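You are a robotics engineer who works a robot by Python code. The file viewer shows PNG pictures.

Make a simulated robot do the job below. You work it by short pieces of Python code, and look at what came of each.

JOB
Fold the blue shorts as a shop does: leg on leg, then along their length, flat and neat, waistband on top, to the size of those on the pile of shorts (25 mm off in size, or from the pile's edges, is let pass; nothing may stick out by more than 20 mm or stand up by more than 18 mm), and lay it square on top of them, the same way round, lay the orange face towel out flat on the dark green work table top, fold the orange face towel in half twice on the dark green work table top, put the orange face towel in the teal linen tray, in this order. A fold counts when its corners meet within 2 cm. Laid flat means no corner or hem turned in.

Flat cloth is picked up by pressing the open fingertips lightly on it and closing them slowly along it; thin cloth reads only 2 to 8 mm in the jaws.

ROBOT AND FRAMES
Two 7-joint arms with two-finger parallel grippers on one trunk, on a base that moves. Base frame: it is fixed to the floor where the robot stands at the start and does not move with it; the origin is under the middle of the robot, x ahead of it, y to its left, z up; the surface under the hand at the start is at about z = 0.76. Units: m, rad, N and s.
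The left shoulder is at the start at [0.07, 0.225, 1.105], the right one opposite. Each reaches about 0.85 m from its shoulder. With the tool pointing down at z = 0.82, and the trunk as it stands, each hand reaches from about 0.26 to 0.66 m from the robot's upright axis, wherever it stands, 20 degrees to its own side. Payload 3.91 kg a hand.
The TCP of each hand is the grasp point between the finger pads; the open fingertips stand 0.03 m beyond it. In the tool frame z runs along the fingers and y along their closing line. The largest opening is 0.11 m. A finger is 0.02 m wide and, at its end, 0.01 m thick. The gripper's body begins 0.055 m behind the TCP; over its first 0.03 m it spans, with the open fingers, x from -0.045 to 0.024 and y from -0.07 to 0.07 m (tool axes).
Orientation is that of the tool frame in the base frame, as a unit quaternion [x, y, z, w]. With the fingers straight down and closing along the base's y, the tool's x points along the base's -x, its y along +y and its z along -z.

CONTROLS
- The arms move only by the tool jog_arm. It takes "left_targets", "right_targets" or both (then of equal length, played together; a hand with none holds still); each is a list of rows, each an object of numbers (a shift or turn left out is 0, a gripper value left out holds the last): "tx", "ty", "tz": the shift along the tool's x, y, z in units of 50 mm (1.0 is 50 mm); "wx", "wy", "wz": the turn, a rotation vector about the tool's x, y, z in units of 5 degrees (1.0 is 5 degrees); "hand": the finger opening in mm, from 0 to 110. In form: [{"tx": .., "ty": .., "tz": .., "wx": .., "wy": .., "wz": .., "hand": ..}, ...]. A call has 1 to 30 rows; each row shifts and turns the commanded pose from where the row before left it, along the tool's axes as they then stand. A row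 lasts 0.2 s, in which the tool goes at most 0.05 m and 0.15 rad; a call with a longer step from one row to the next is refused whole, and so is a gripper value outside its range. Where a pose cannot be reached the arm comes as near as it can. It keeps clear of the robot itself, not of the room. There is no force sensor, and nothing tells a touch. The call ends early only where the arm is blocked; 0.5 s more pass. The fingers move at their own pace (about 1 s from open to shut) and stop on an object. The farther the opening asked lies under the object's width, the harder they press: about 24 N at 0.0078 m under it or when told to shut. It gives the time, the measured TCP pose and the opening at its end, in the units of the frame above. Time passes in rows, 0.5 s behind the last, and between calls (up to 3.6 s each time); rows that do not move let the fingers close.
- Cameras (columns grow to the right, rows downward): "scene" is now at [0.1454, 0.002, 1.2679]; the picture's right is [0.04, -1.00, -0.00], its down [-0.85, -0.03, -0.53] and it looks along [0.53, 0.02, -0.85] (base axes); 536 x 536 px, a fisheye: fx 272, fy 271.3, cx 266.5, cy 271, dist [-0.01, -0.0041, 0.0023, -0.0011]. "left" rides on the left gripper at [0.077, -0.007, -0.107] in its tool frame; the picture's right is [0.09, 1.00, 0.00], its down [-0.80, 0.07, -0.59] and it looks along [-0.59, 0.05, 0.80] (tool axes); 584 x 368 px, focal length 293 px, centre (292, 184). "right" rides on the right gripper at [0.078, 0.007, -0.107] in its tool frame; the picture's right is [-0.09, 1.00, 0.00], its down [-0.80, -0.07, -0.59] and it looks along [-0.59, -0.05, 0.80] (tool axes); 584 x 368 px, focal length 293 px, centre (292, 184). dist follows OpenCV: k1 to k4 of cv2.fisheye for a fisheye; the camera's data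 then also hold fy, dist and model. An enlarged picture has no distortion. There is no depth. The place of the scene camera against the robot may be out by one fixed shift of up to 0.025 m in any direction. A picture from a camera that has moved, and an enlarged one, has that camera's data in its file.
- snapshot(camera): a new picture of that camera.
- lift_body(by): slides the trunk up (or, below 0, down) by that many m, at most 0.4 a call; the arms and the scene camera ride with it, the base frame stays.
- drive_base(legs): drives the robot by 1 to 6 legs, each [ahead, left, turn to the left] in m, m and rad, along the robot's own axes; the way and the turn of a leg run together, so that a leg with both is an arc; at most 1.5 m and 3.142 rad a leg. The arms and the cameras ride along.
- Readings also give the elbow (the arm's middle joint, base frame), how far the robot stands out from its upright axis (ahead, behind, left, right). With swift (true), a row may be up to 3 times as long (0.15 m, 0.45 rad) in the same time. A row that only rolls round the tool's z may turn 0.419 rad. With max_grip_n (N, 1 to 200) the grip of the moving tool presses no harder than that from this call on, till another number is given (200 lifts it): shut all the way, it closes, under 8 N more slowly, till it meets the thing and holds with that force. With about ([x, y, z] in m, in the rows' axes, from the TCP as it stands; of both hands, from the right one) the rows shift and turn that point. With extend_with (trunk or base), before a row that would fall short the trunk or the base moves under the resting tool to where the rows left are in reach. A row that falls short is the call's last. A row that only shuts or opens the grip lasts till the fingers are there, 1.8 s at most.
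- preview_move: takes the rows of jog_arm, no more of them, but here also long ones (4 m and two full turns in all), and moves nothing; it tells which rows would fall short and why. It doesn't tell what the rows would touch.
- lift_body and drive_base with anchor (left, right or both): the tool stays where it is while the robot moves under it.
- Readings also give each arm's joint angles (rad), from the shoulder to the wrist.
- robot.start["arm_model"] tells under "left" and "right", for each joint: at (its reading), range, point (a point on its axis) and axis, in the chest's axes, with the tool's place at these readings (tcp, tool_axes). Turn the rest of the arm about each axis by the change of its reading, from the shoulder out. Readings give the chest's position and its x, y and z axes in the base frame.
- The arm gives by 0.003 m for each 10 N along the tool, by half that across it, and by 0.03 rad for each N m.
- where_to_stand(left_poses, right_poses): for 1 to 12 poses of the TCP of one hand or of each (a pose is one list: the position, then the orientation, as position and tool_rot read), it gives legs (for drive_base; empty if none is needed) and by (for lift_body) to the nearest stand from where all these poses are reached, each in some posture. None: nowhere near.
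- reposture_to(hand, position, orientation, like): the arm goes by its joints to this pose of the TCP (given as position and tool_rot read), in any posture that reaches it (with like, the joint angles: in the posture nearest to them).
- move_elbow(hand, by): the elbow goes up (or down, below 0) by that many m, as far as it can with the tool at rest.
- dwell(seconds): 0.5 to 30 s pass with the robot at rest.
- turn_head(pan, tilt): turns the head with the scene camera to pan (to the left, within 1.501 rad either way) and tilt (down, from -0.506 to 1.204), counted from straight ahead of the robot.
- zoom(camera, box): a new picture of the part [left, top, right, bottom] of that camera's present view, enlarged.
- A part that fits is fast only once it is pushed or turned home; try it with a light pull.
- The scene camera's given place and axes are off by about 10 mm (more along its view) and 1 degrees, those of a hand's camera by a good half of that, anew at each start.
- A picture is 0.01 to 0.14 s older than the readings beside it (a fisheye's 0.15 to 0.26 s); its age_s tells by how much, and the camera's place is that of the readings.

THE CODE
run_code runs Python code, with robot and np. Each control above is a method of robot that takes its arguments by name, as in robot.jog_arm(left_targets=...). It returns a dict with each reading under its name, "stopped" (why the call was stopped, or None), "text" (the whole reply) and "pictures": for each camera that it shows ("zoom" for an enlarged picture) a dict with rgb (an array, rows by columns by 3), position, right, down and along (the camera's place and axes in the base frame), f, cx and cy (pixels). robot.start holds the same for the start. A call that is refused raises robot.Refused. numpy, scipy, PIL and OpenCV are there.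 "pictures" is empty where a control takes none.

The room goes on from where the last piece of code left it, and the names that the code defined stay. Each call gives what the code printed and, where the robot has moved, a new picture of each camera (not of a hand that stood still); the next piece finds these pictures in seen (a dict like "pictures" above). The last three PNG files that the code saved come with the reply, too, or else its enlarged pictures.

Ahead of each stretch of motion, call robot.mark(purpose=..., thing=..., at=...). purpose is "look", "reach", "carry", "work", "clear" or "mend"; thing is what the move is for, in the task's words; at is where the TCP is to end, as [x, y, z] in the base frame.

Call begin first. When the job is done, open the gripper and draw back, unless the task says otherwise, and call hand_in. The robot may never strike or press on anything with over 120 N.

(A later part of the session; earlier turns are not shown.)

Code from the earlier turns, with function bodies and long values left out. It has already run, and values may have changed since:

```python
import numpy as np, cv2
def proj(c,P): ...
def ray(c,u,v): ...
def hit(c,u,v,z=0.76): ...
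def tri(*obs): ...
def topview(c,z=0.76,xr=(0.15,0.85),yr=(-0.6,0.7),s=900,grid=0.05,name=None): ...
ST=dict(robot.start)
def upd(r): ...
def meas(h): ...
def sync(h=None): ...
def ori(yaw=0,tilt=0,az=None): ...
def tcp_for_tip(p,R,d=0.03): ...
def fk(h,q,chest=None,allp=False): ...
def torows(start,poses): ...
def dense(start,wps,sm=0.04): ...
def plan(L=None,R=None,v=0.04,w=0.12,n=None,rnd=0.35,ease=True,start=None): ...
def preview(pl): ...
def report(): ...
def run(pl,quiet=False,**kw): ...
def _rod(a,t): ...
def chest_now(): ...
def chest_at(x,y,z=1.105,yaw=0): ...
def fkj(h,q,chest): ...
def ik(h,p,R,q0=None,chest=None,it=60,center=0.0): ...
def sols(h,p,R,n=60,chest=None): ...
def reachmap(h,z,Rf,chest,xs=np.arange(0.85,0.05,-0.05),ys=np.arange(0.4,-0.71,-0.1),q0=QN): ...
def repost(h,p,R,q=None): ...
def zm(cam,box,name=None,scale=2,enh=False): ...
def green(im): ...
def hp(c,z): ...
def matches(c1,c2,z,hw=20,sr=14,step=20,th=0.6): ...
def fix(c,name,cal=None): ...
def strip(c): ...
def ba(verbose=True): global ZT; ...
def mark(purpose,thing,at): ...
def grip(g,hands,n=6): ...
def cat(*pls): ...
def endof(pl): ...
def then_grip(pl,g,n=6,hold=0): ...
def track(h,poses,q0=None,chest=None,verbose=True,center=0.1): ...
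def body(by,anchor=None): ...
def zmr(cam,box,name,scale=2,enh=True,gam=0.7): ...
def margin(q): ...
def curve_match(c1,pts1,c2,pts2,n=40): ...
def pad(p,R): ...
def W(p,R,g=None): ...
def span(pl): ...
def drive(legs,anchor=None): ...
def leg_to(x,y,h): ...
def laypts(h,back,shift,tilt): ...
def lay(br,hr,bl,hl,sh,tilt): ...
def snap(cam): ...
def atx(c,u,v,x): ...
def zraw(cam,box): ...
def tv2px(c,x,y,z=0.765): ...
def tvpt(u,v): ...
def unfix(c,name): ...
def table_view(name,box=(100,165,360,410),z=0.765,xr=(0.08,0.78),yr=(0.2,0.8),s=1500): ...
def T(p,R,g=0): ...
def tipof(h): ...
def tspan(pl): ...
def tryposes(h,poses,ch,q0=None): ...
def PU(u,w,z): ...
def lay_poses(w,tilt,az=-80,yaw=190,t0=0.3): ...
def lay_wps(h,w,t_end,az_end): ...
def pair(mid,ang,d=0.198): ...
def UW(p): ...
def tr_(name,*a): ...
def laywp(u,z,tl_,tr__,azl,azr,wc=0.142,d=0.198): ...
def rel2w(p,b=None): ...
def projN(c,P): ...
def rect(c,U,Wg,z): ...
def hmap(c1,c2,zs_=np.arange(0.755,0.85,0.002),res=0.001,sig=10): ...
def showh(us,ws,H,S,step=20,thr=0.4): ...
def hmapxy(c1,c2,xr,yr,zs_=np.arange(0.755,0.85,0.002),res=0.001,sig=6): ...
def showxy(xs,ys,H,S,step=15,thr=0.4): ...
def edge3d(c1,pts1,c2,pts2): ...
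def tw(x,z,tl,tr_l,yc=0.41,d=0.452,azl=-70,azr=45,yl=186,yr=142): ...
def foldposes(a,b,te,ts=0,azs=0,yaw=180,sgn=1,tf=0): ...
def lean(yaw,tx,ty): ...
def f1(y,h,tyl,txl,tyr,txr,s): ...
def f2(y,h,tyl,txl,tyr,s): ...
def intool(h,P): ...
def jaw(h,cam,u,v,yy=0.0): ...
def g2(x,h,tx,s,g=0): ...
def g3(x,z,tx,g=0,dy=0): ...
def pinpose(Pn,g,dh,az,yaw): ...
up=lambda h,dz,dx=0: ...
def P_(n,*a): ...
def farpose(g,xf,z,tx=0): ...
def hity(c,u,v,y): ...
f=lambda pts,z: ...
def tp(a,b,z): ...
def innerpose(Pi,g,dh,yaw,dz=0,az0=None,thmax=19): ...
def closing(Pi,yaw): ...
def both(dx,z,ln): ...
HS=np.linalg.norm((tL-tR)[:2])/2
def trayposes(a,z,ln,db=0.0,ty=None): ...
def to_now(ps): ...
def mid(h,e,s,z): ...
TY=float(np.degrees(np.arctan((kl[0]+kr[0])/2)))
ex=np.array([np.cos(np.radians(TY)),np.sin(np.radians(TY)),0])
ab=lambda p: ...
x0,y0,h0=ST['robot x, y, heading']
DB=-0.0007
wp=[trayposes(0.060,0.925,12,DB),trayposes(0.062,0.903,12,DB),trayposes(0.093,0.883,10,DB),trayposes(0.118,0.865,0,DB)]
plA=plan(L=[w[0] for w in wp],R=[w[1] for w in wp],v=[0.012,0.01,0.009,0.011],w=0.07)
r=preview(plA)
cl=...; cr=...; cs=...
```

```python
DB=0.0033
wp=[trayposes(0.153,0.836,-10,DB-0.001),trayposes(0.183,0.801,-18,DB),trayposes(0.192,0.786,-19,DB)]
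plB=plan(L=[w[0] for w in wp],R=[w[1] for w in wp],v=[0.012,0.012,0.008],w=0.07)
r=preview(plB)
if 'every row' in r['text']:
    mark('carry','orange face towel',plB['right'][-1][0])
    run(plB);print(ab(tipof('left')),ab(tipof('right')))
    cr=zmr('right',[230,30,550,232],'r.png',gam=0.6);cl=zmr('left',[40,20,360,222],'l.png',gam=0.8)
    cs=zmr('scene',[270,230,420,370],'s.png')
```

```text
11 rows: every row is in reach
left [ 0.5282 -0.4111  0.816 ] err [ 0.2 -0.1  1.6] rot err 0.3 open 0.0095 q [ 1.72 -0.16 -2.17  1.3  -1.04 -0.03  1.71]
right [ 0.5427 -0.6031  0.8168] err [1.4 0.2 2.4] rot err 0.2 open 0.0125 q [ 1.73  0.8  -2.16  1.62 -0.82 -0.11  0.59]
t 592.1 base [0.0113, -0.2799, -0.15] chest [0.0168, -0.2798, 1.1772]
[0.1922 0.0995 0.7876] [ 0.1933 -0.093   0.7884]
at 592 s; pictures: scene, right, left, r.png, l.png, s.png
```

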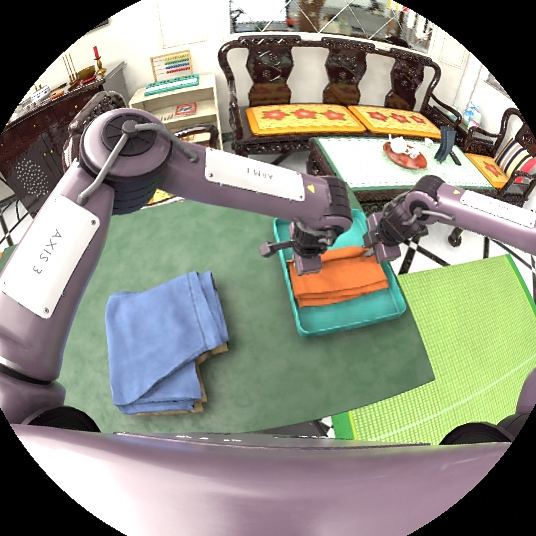

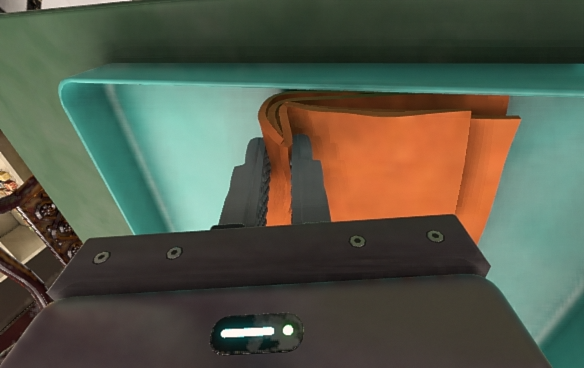

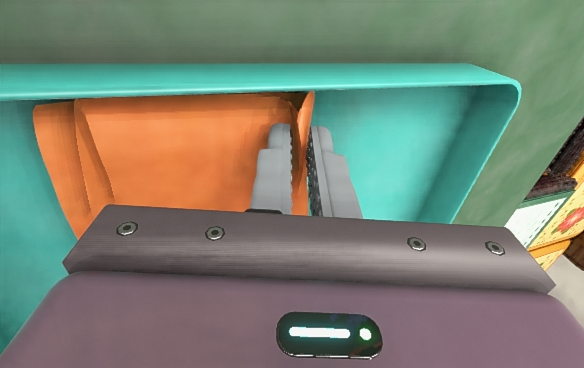

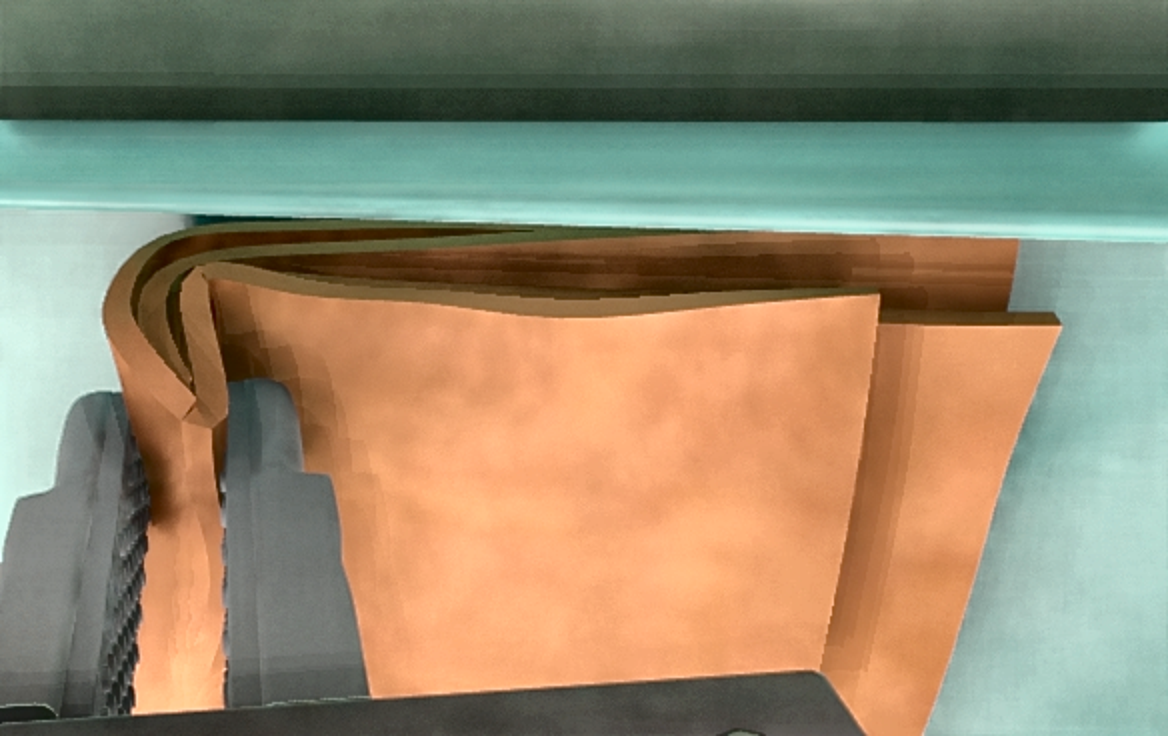

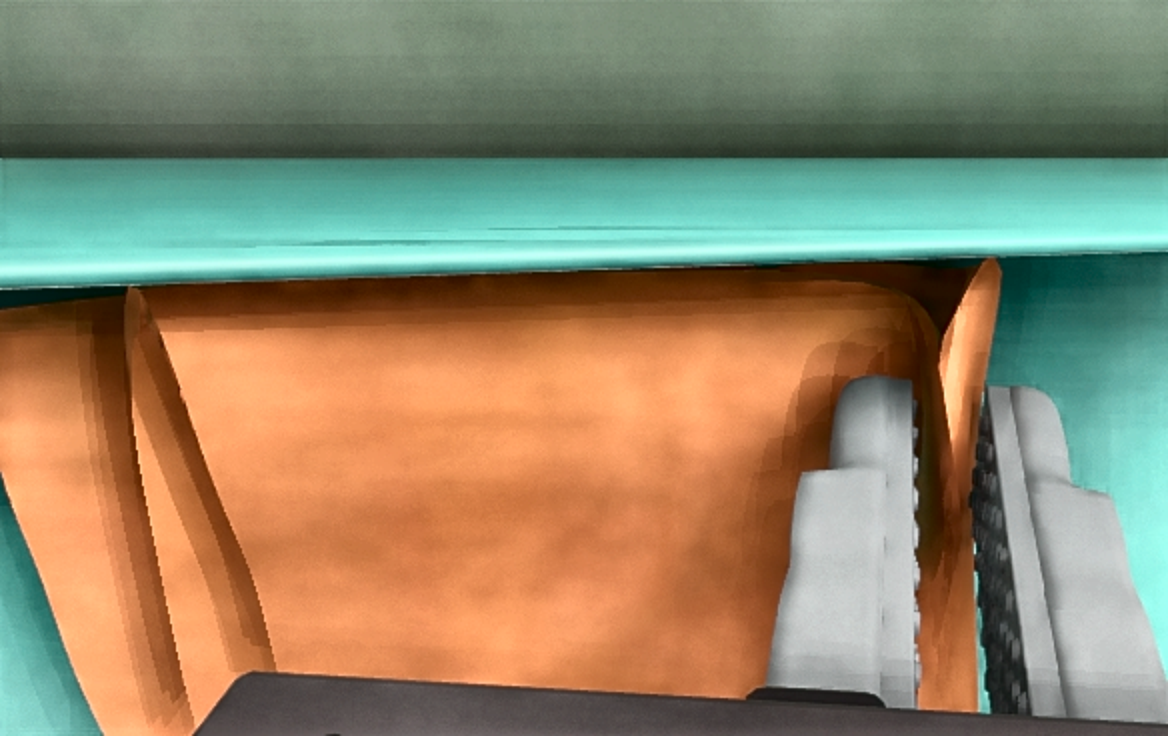

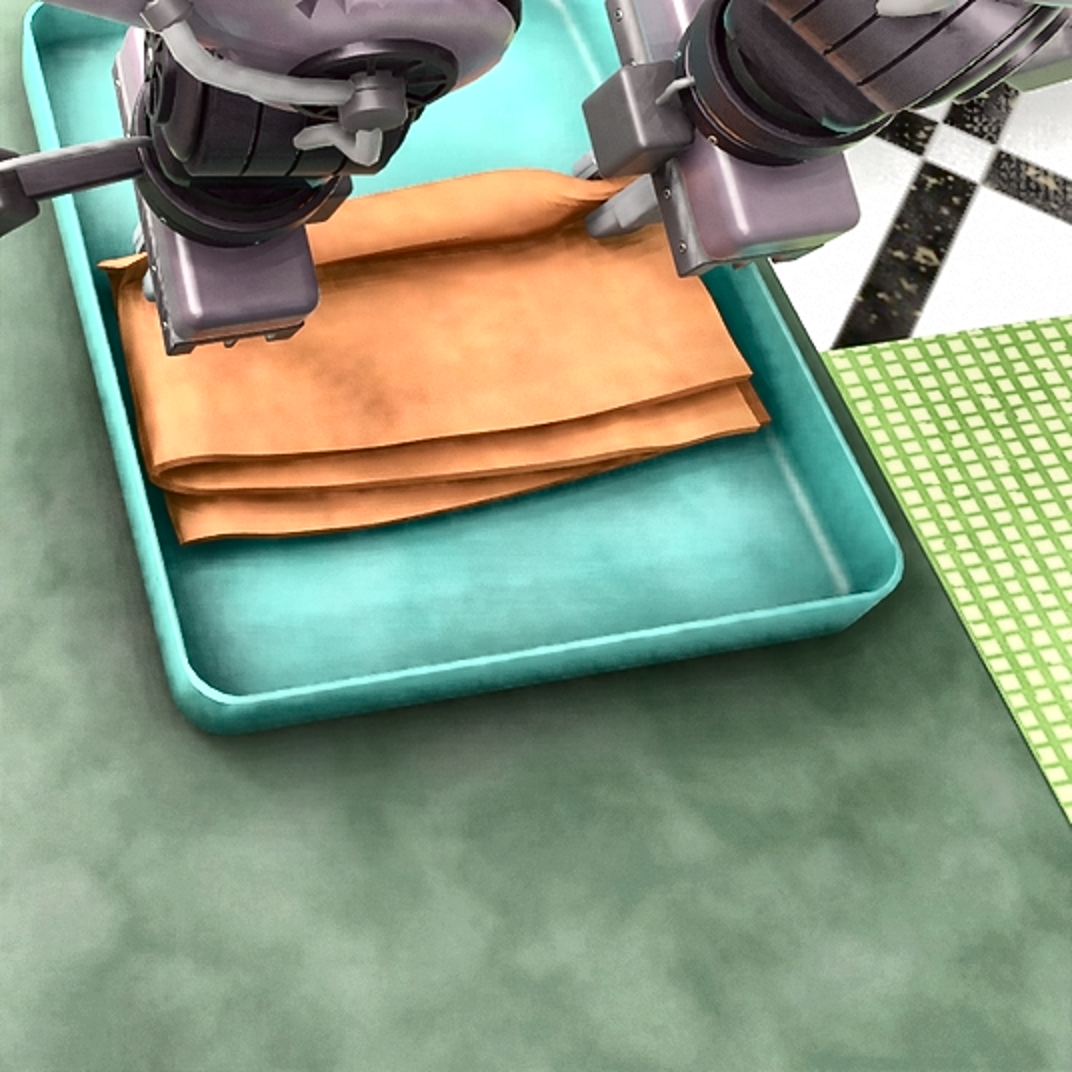

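```python
for n,a_,b_ in(('ot',(cs,752,375),(cr,879,295)),('it',(cs,759,427),(cr,1061,324)),('ltop',(cs,153,474),(cl,132,288))):
    p,e=tri(a_,b_);print(n,ab(p),e)
print('b',ab(hit(cs,771,422,0.769)),ab(hit(cr,1017,240,0.769)),'llow',ab(hit(cs,183,544,0.766)))
print('mid top edge',ab(hit(cs,480,433,0.785)),'3rd',ab(hit(cs,490,471,0.778)),'bottom',ab(hit(cs,500,497,0.767)))
c3=zmr('right',[240,80,340,160],'r2.png',gam=0.55)
c4=zmr('left',[240,75,340,160],'l2.png',gam=0.75)
```

```text
ot [ 0.0996 -0.1208  0.7853] [0.0018 0.0018]
it [ 0.0788 -0.1163  0.7808] [0.0017 0.0017]
ltop [0.0965 0.1245 0.7824] [0.0019 0.0019]
b [ 0.0841 -0.1305  0.769 ] [ 0.0839 -0.1212  0.769 ] llow [0.0735 0.1147 0.766 ]
mid top edge [ 0.0916 -0.0066  0.785 ] 3rd [ 0.0782 -0.0079  0.778 ] bottom [ 0.0715 -0.0127  0.767 ]
at 592 s; pictures: r2.png, l2.png
```

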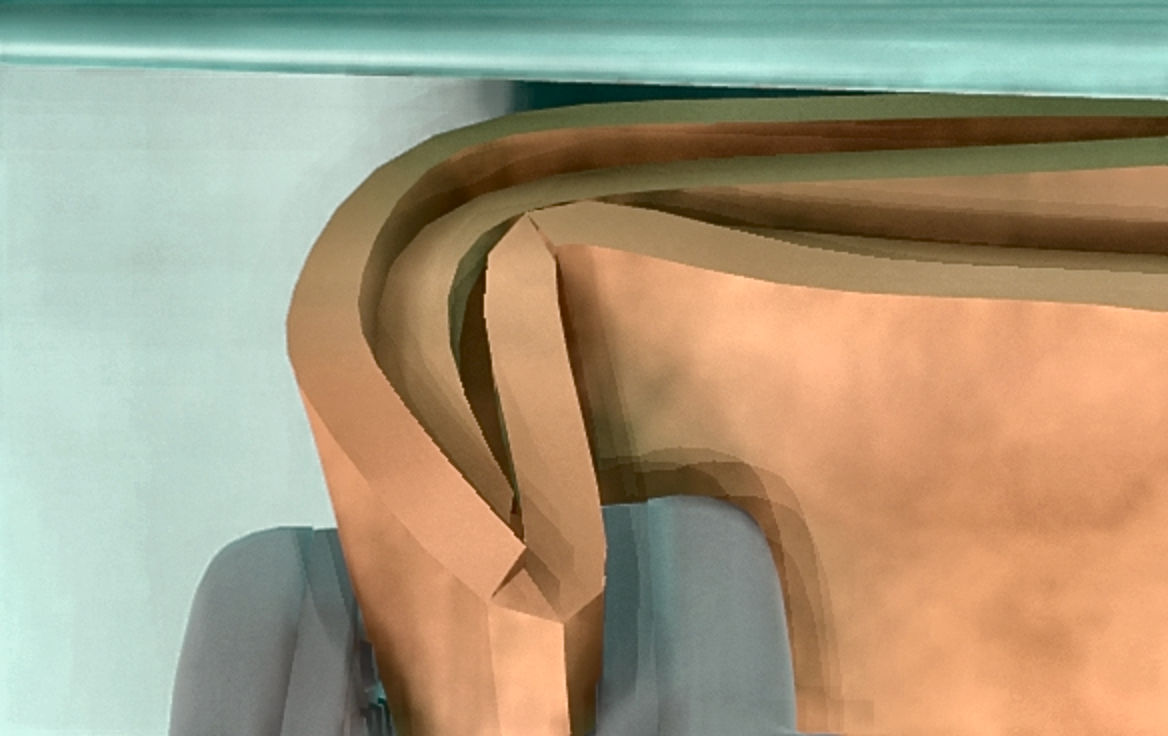

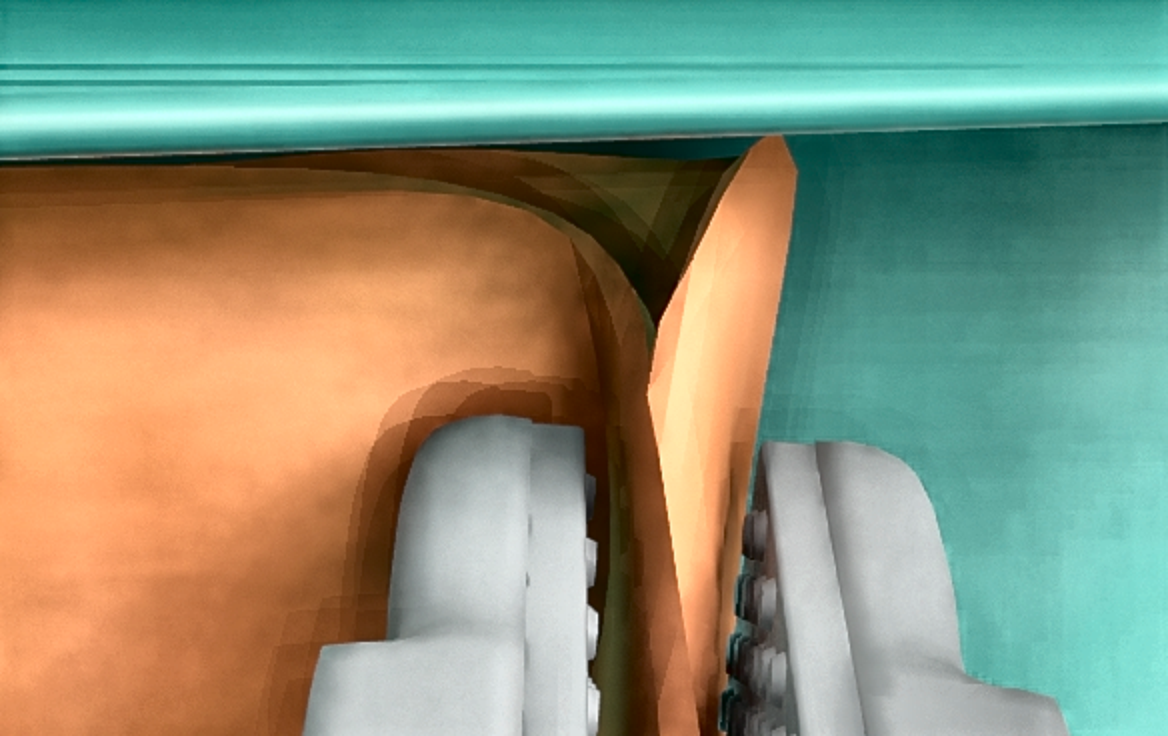

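```python
def inner_t(a_in,b,z_in,g,ln,yaw):
    th=np.radians(ln);d=ex*np.cos(th)+np.array([0,0,-np.sin(th)])
    return T(tp(a_in,b,z_in)+d*g/2000,ori(yaw+TY,ln,180+TY),g)
bL,bR=HS+DB,-HS+DB
def rel(b,yaw,g0):
    o=[]
    for z,ln in((0.7815,-19),(0.7785,-18),(0.776,-16)):
        p,R,_=inner_t(0.186,b,z,g0,ln,yaw);o.append((p,R,0.0))
    gs=[g0+3,g0+7,20+2,26,31,36,41,46,46,46];lns=[-16,-14,-10,-6,-2,2,5,7,7,7]
    gp=[g0,g0]+gs[:-2]
    for g,g_,ln in zip(gs,gp,lns):
        p,R,_=inner_t(0.186,b,0.776-0.003*(ln+16)/23,g_,ln,yaw);o.append((p,R,float(g)))
    return o
plC={'left':rel(bL,270,9.5),'right':rel(bR,90,12.5)}
st={h:list(plC[h][-1]) for h in plC}
upw=lambda h,dz:(st[h][0]+[0,0,dz],st[h][1],46)
plD=plan(L=[upw('left',0.04),T(tp(0.115,0.100,0.832),ori(270+TY,0),32)],R=[upw('right',0.04),T(tp(0.115,-0.100,0.832),ori(90+TY,0),32)],v=[0.012,0.022],start=st)
r=preview(cat(plC,plD))
if 'every row' in r['text']:
    mark('clear','orange face towel',plD['right'][-1][0])
    run(plC,quiet=True);print(ab(tipof('left')),ab(tipof('right')))
    cr0=zmr('right',[190,30,550,257],'r0.png',gam=0.6)
    run(plD);print(ab(tipof('left')),ab(tipof('right')))
    cr=zmr('right',[100,30,400,219],'r.png',gam=0.6);cl=zmr('left',[190,20,490,209],'l.png',gam=0.8)
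    cs=zmr('scene',[270,230,420,370],'s.png')
```

```text
22 rows: every row is in reach
[0.209  0.0969 0.7725] [ 0.2083 -0.0934  0.7736]
left [ 0.4622 -0.4156  0.8627] err [ 1.3 -0.2  0.7] rot err 0.1 open 0.0319 q [ 1.7  -0.04 -1.9   1.36 -1.26  0.19  1.63]
right [ 0.4764 -0.6147  0.8639] err [1.7 0.2 1.9] rot err 0.2 open 0.0314 q [ 1.86  0.79 -2.14  1.65 -1.2   0.17  0.62]
t 598.0 base [0.0113, -0.2799, -0.15] chest [0.0168, -0.2823, 1.1765]
[0.1164 0.0996 0.8327] [ 0.1167 -0.1     0.8339]
at 598 s; pictures: scene, right, left, r.png, l.png, s.png
```

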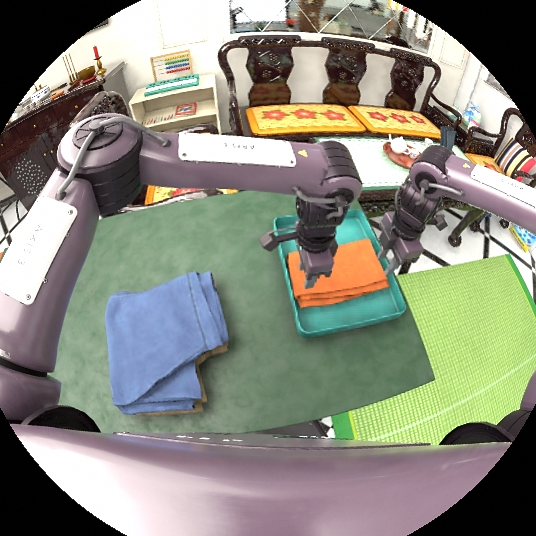

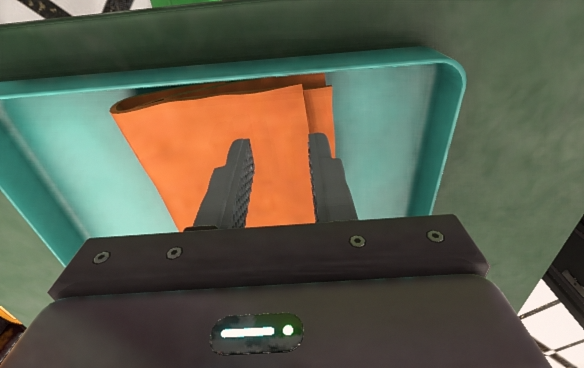

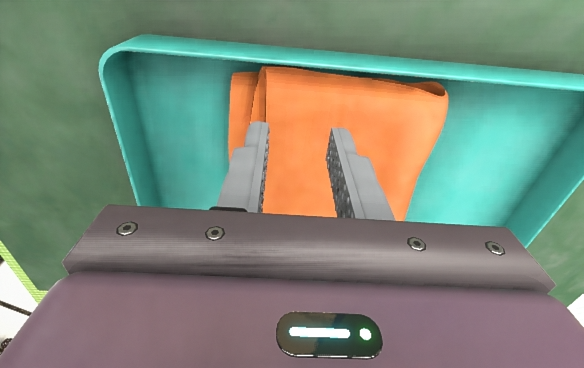

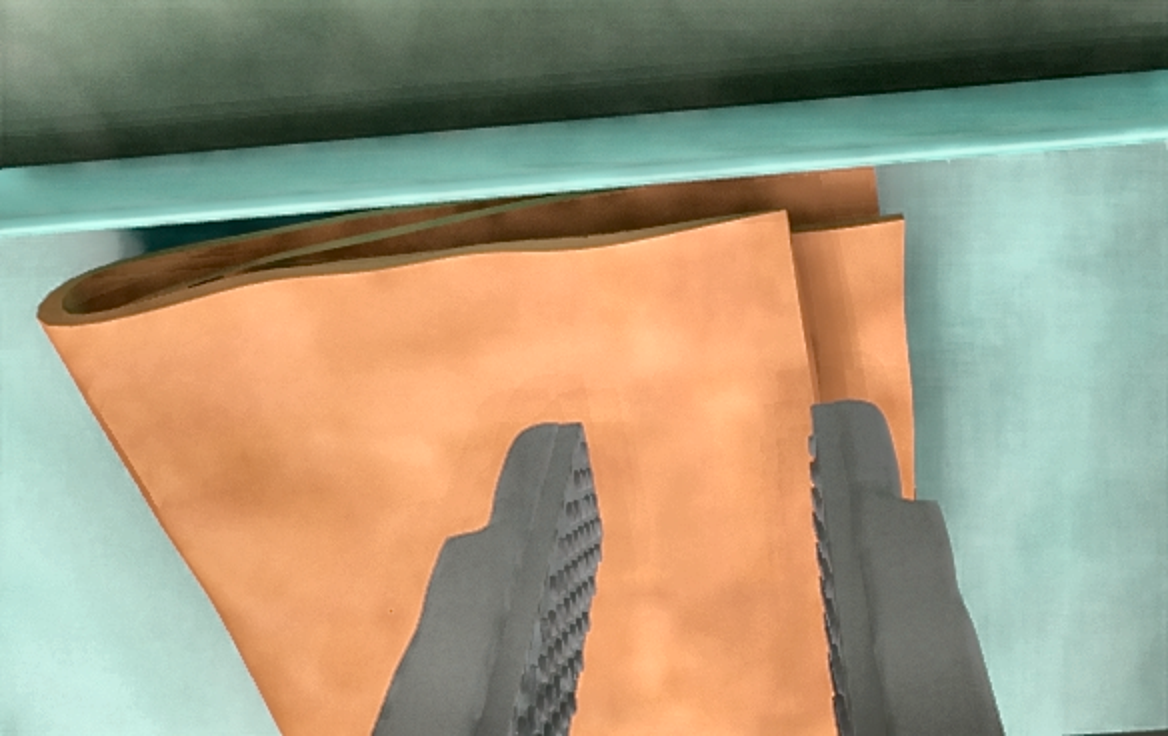

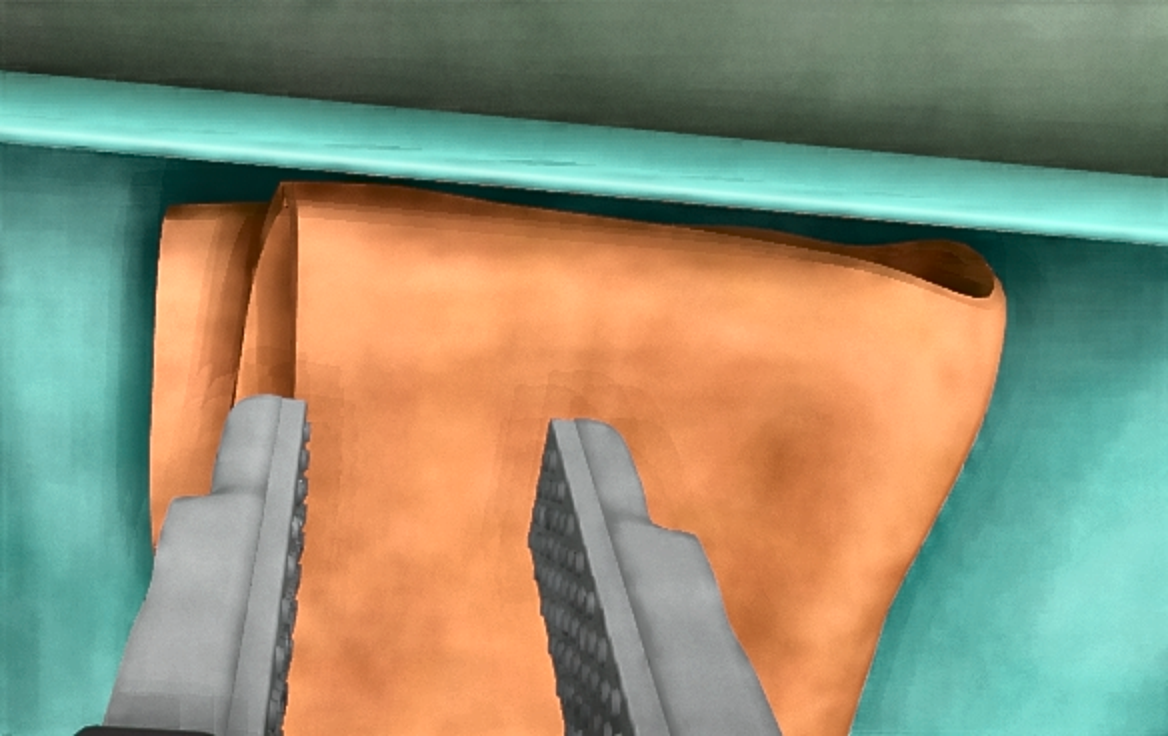

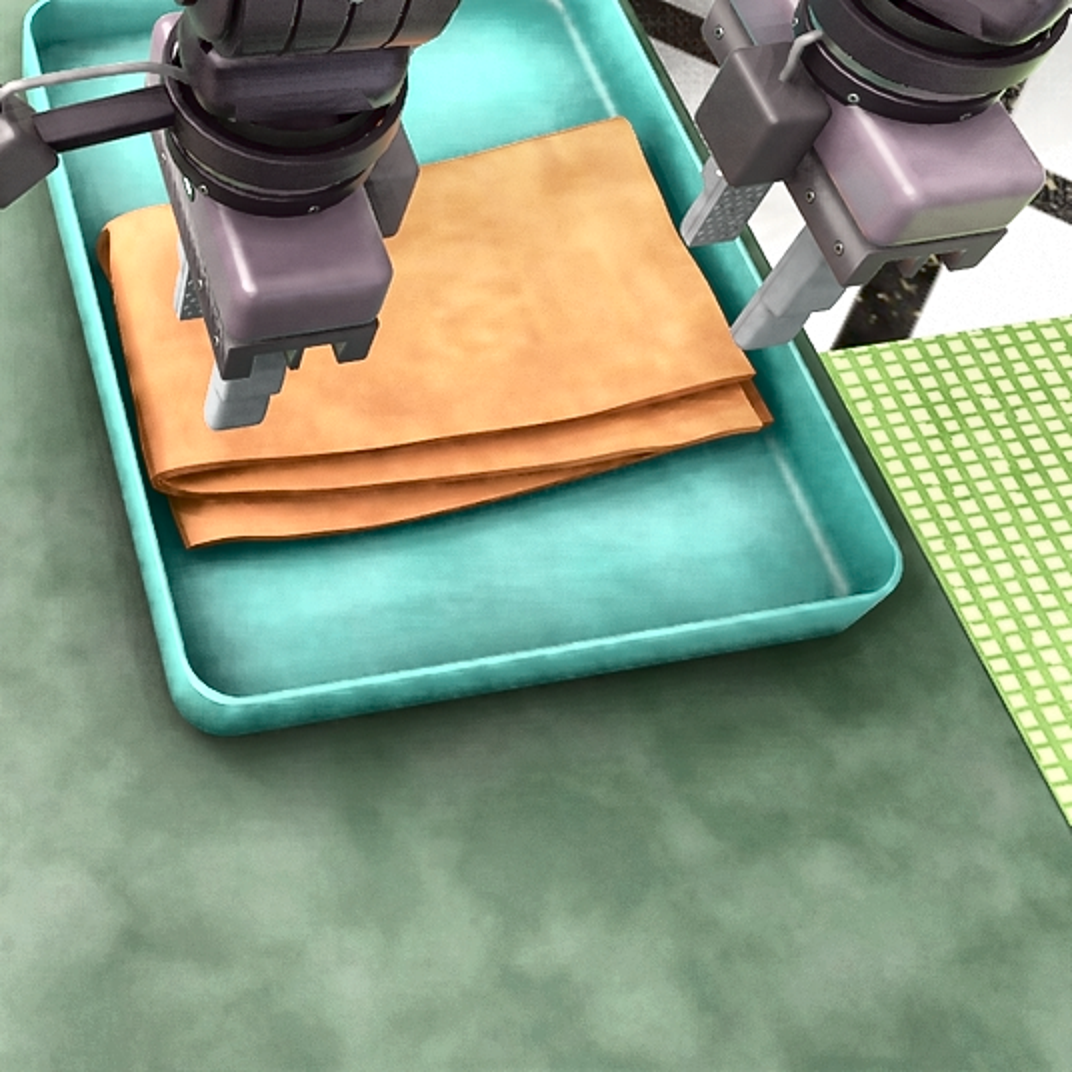

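```python
for n,a_,b_ in(('ot',(cs,755,374),(cr,786,211)),('it',(cs,761,427),(cr,904,219)),('ltop',(cs,154,478),(cl,283,183)),('llow',(cs,189,546),(cl,165,207)),('apexR',(cs,629,121),(cr,39,315))):
    p,e=tri(a_,b_);print(n,ab(p),e)
print('b',ab(hit(cs,774,423,0.771)),ab(hit(cr,875,168,0.771)))
print('R top edge',[ab(hit(cr,u,v,0.783)) for u,v in[(786,211),(800,310),(816,400)]])
print('L top edge',[ab(hit(cl,u,v,0.788)) for u,v in[(296,205),(297,300),(296,390)]])
print('L 3rd edge',[ab(hit(cl,u,v,0.778)) for u,v in[(272,210),(252,290),(236,395)]])
print('apex L',ab(hit(cl,1003,300,0.782)))
c3=zmr('scene',[290,285,320,312],'s2.png',gam=0.8)
c4=zmr('scene',[370,268,400,295],'s3.png',gam=0.8)
c5=zmr('left',[220,55,300,125],'l2.png',gam=0.75)
```

```text
ot [ 0.0989 -0.1223  0.7864] [0.0007 0.0007]
it [ 0.0783 -0.1177  0.7811] [0.0008 0.0008]
ltop [0.0948 0.1238 0.7839] [0.001 0.001]
llow [0.073  0.1131 0.7649] [0.0009 0.0009]
apexR [ 0.2252 -0.1176  0.7942] [0.0012 0.0012]
b [ 0.083  -0.1304  0.771 ] [ 0.0828 -0.1236  0.771 ]
R top edge [array([ 0.0994, -0.121 ,  0.783 ]), array([ 0.0979, -0.1031,  0.783 ]), array([ 0.0958, -0.0851,  0.783 ])]
L top edge [array([0.0971, 0.1228, 0.788 ]), array([0.0978, 0.1075, 0.788 ]), array([0.0981, 0.0915, 0.788 ])]
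L 3rd edge [array([0.0927, 0.1188, 0.778 ]), array([0.0895, 0.105 , 0.778 ]), array([0.0867, 0.0852, 0.778 ])]
apex L [0.2188 0.1149 0.782 ]
at 598 s; pictures: s2.png, s3.png, l2.png
```

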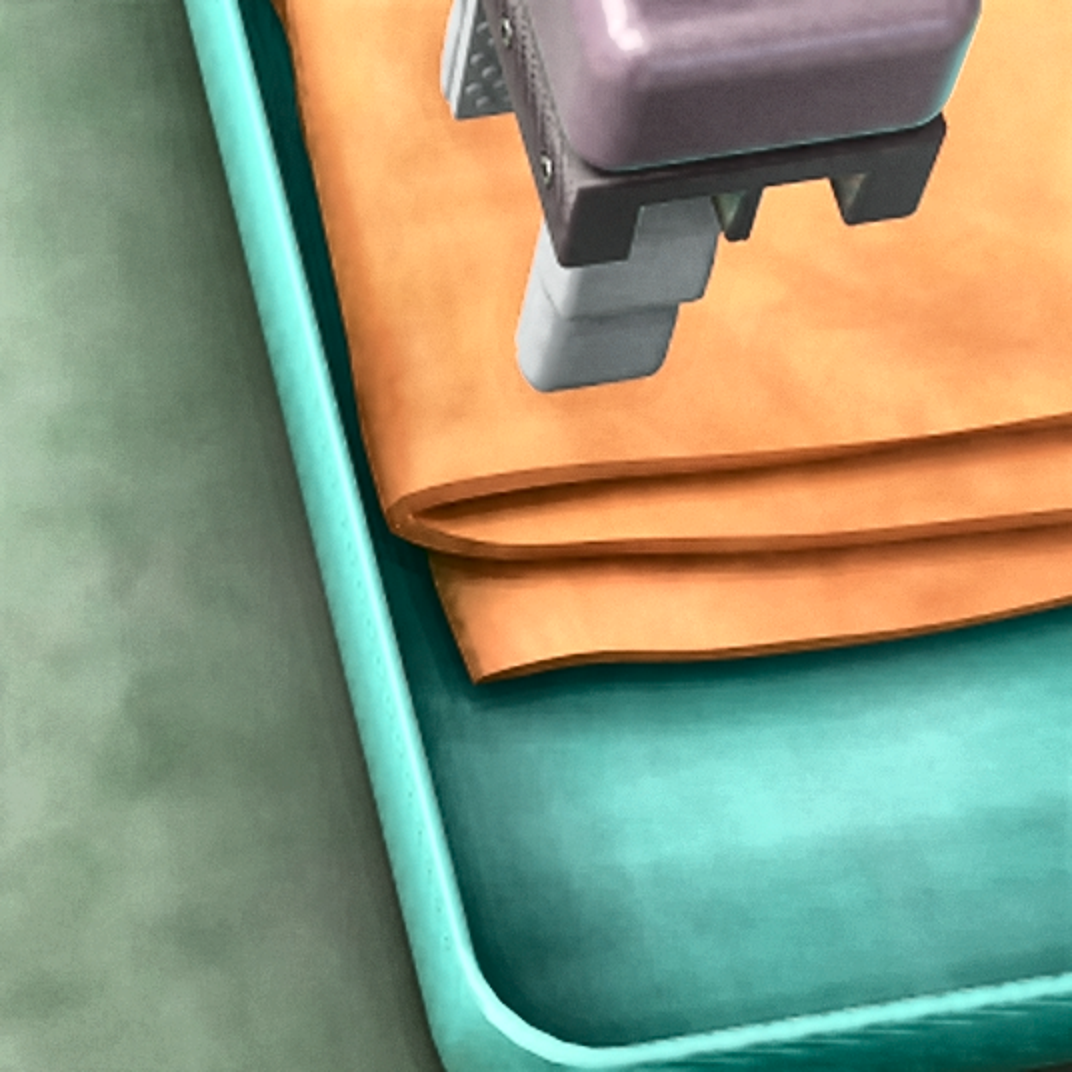

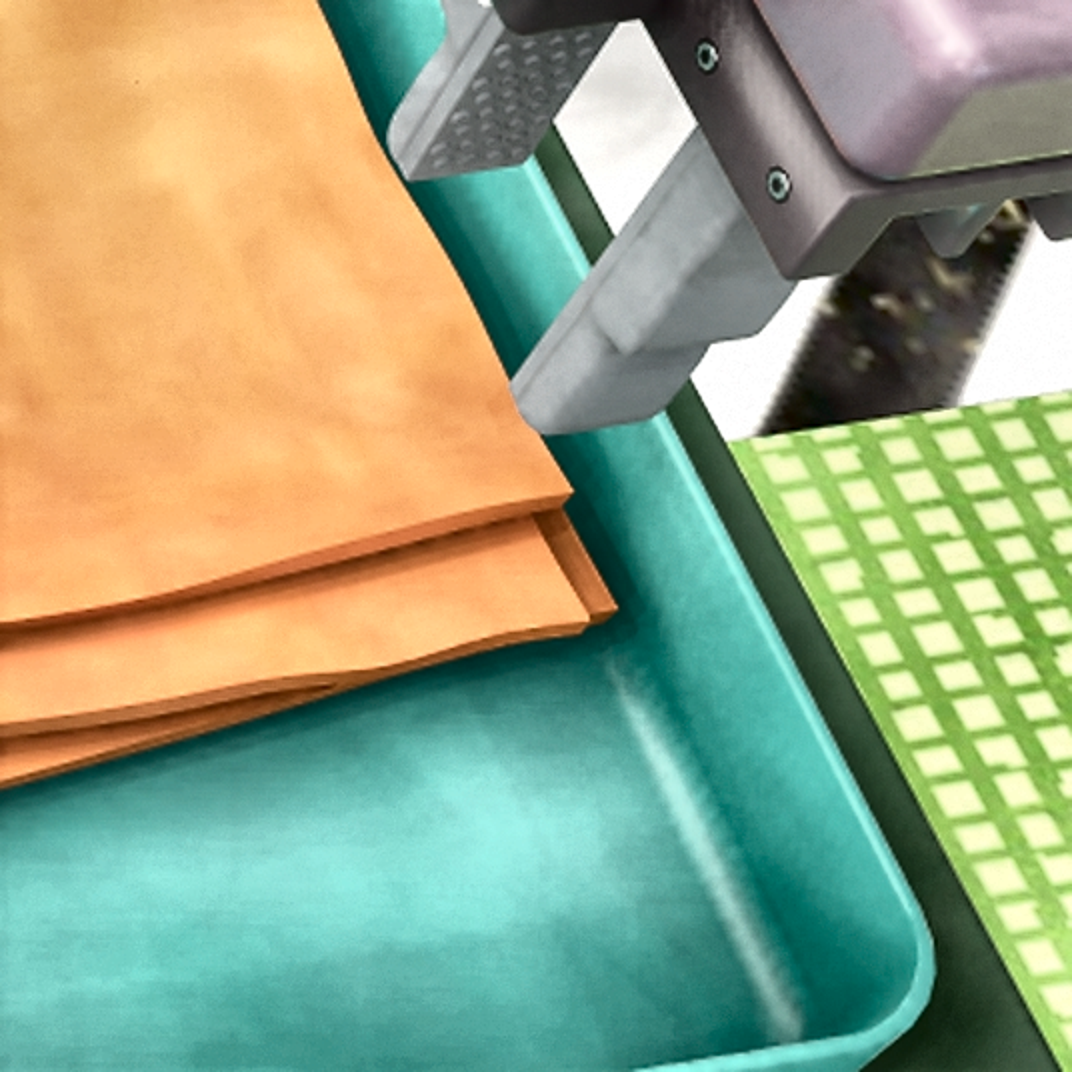

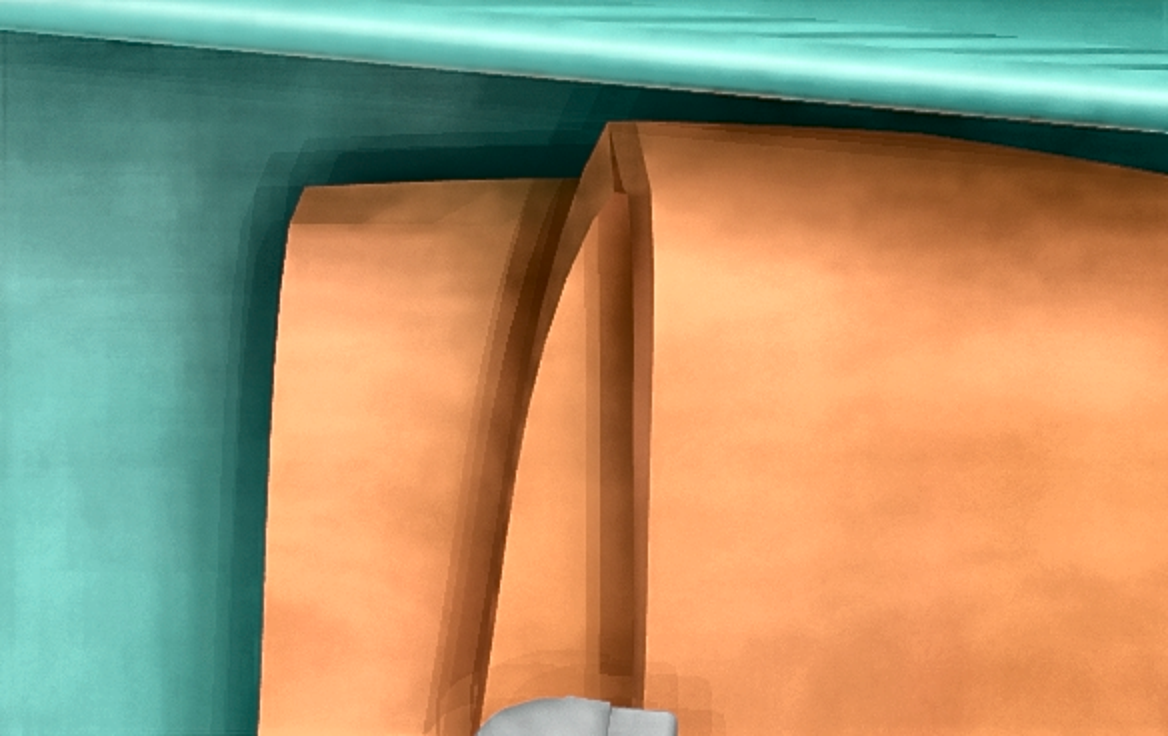

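```python
def far_t(a_far,b,z_far,g,tx,yaw):
    """far finger's inner tip edge at a_far, z_far; fingers lean tx degrees away from the robot"""
    th=np.radians(tx);d=ex*np.cos(th)+np.array([0,0,np.sin(th)])
    return T(tp(a_far,b,z_far)-d*g/2000,ori(yaw+TY,tx,TY),g)
aFR,bFR,aFL,bFL=0.1145,-0.1055,0.1145,0.105
pl=plan(L=[far_t(aFL,bFL,0.797,34,3,270),far_t(aFL,bFL,0.781,34,4,270),far_t(aFL,bFL,0.774,34,4,270)],
        R=[far_t(aFR,bFR,0.797,28,0,90),far_t(aFR,bFR,0.781,28,0,90),far_t(aFR,bFR,0.7735,28,-1,90)],v=[0.016,0.009,0.005])
r=preview(pl)
if 'every row' in r['text']:
    mark('mend','orange face towel: top corners',pl['right'][-1][0])
    run(pl);print(ab(tipof('left')),ab(tipof('right')))
    cr=zmr('right',[212,85,372,186],'r.png');cl=zmr('left',[212,75,372,176],'l.png',gam=0.8)
```

```text
7 rows: every row is in reach
left [ 0.4416 -0.4141  0.8045] err [ 0.6 -2.4  1.8] rot err 0.6 open 0.0336 q [ 1.61 -0.07 -1.99  1.41 -1.17  0.02  1.71]
right [ 0.4623 -0.6212  0.8081] err [1.1 0.1 4.4] rot err 0.3 open 0.0284 q [ 1.73  0.79 -2.17  1.61 -1.1   0.1   0.59]
t 600.3 base [0.0113, -0.2799, -0.15] chest [0.0163, -0.28, 1.1783]
[0.0982 0.1025 0.7746] [ 0.1017 -0.1055  0.7781]
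at 600 s; pictures: scene, right, left, r.png, l.png
```

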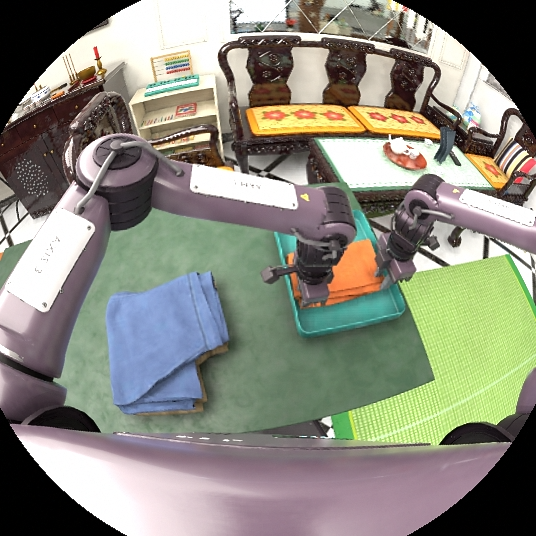

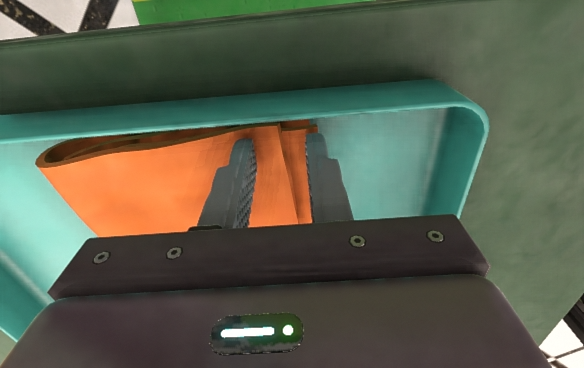

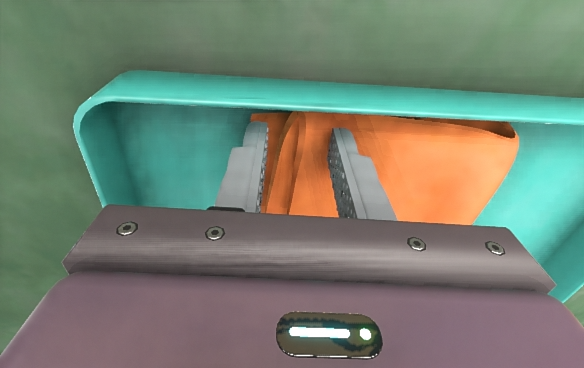

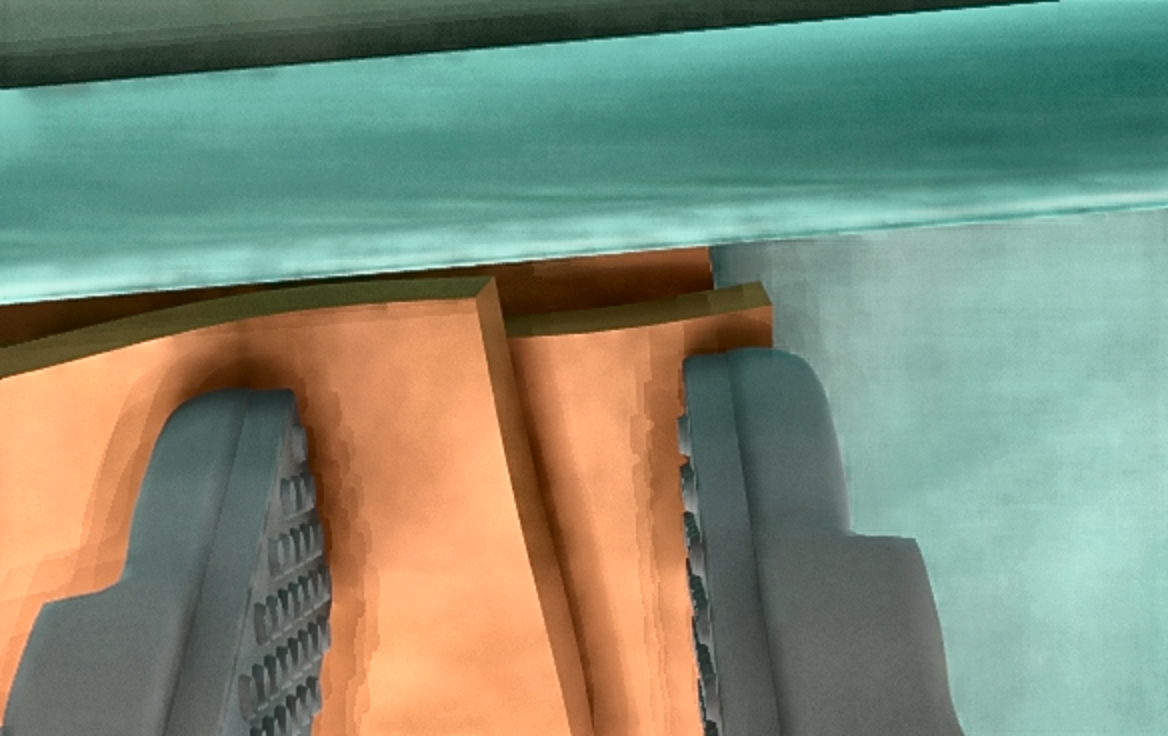

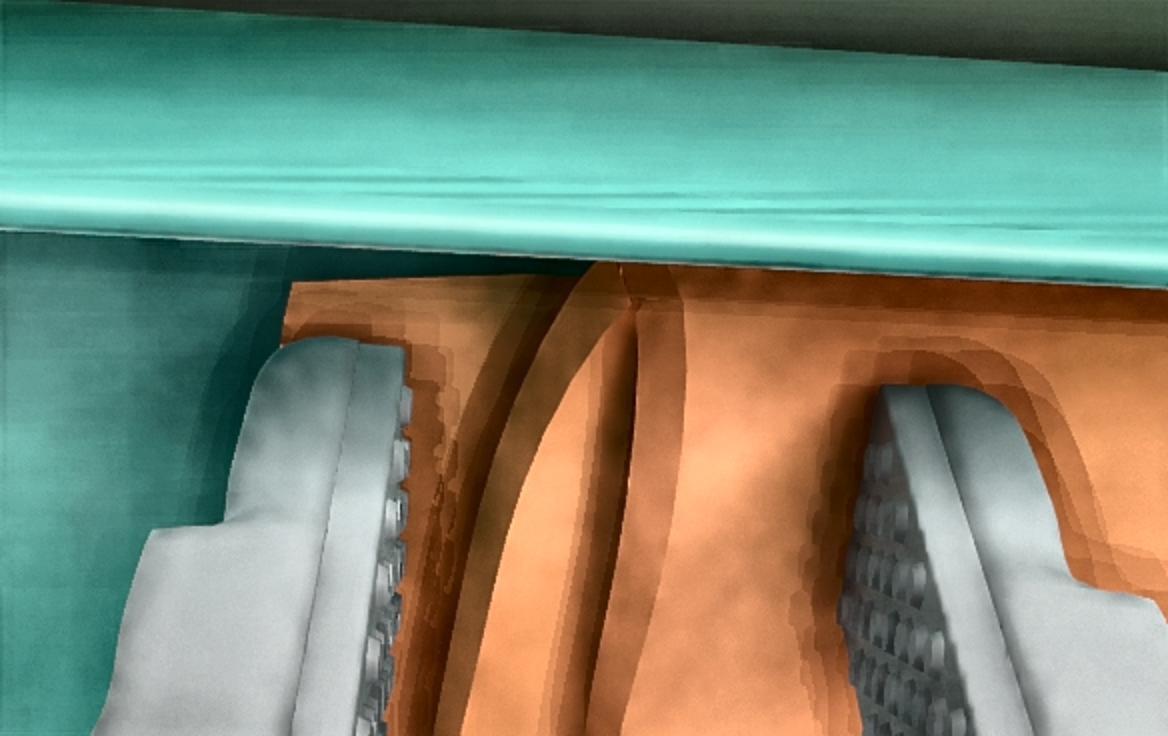

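```python
def closing2(aF,b,z0,z1,g0,gmin,tx0,tx1,yaw,n=9,hold=4):
    gs=list(np.linspace(g0,0,n+1))+[0]*hold;o=[]
    for i in range(1,len(gs)):
        s=min(i/n,1);p,R,_=far_t(aF+0.001*s,b,z0+(z1-z0)*s,max(gs[i-1],gmin),tx0+(tx1-tx0)*s,yaw);o.append((p,R,float(gs[i])))
    return o
pl={'left':closing2(aFL,bFL,0.774,0.7745,34,6,4,5,270),'right':closing2(aFR,bFR,0.7735,0.7735,28,3,-1,-2,90)}
r=preview(pl)
if 'every row' in r['text']:
    mark('mend','orange face towel: pinch the top corners',pl['right'][-1][0])
    run(pl);print(ab(tipof('left')),ab(tipof('right')))
    cr=zmr('right',[212,85,372,186],'r.png');cl=zmr('left',[212,75,372,176],'l.png',gam=0.8)
```

```text
13 rows: every row is in reach
left [ 0.4553 -0.4119  0.8064] err [-0.1 -1.2  2.3] rot err 0.2 open 0.0057 q [ 1.6  -0.08 -2.    1.36 -1.16  0.03  1.67]
right [ 0.4758 -0.6206  0.8081] err [ 0.6 -0.2  4.6] rot err 0.4 open 0.0089 q [ 1.73  0.73 -2.18  1.54 -1.1   0.15  0.58]
t 603.0 base [0.0113, -0.2799, -0.15] chest [0.0146, -0.2801, 1.1801]
[0.1122 0.1038 0.7765] [ 0.1148 -0.1059  0.7781]
at 603 s; pictures: scene, right, left, r.png, l.png
```

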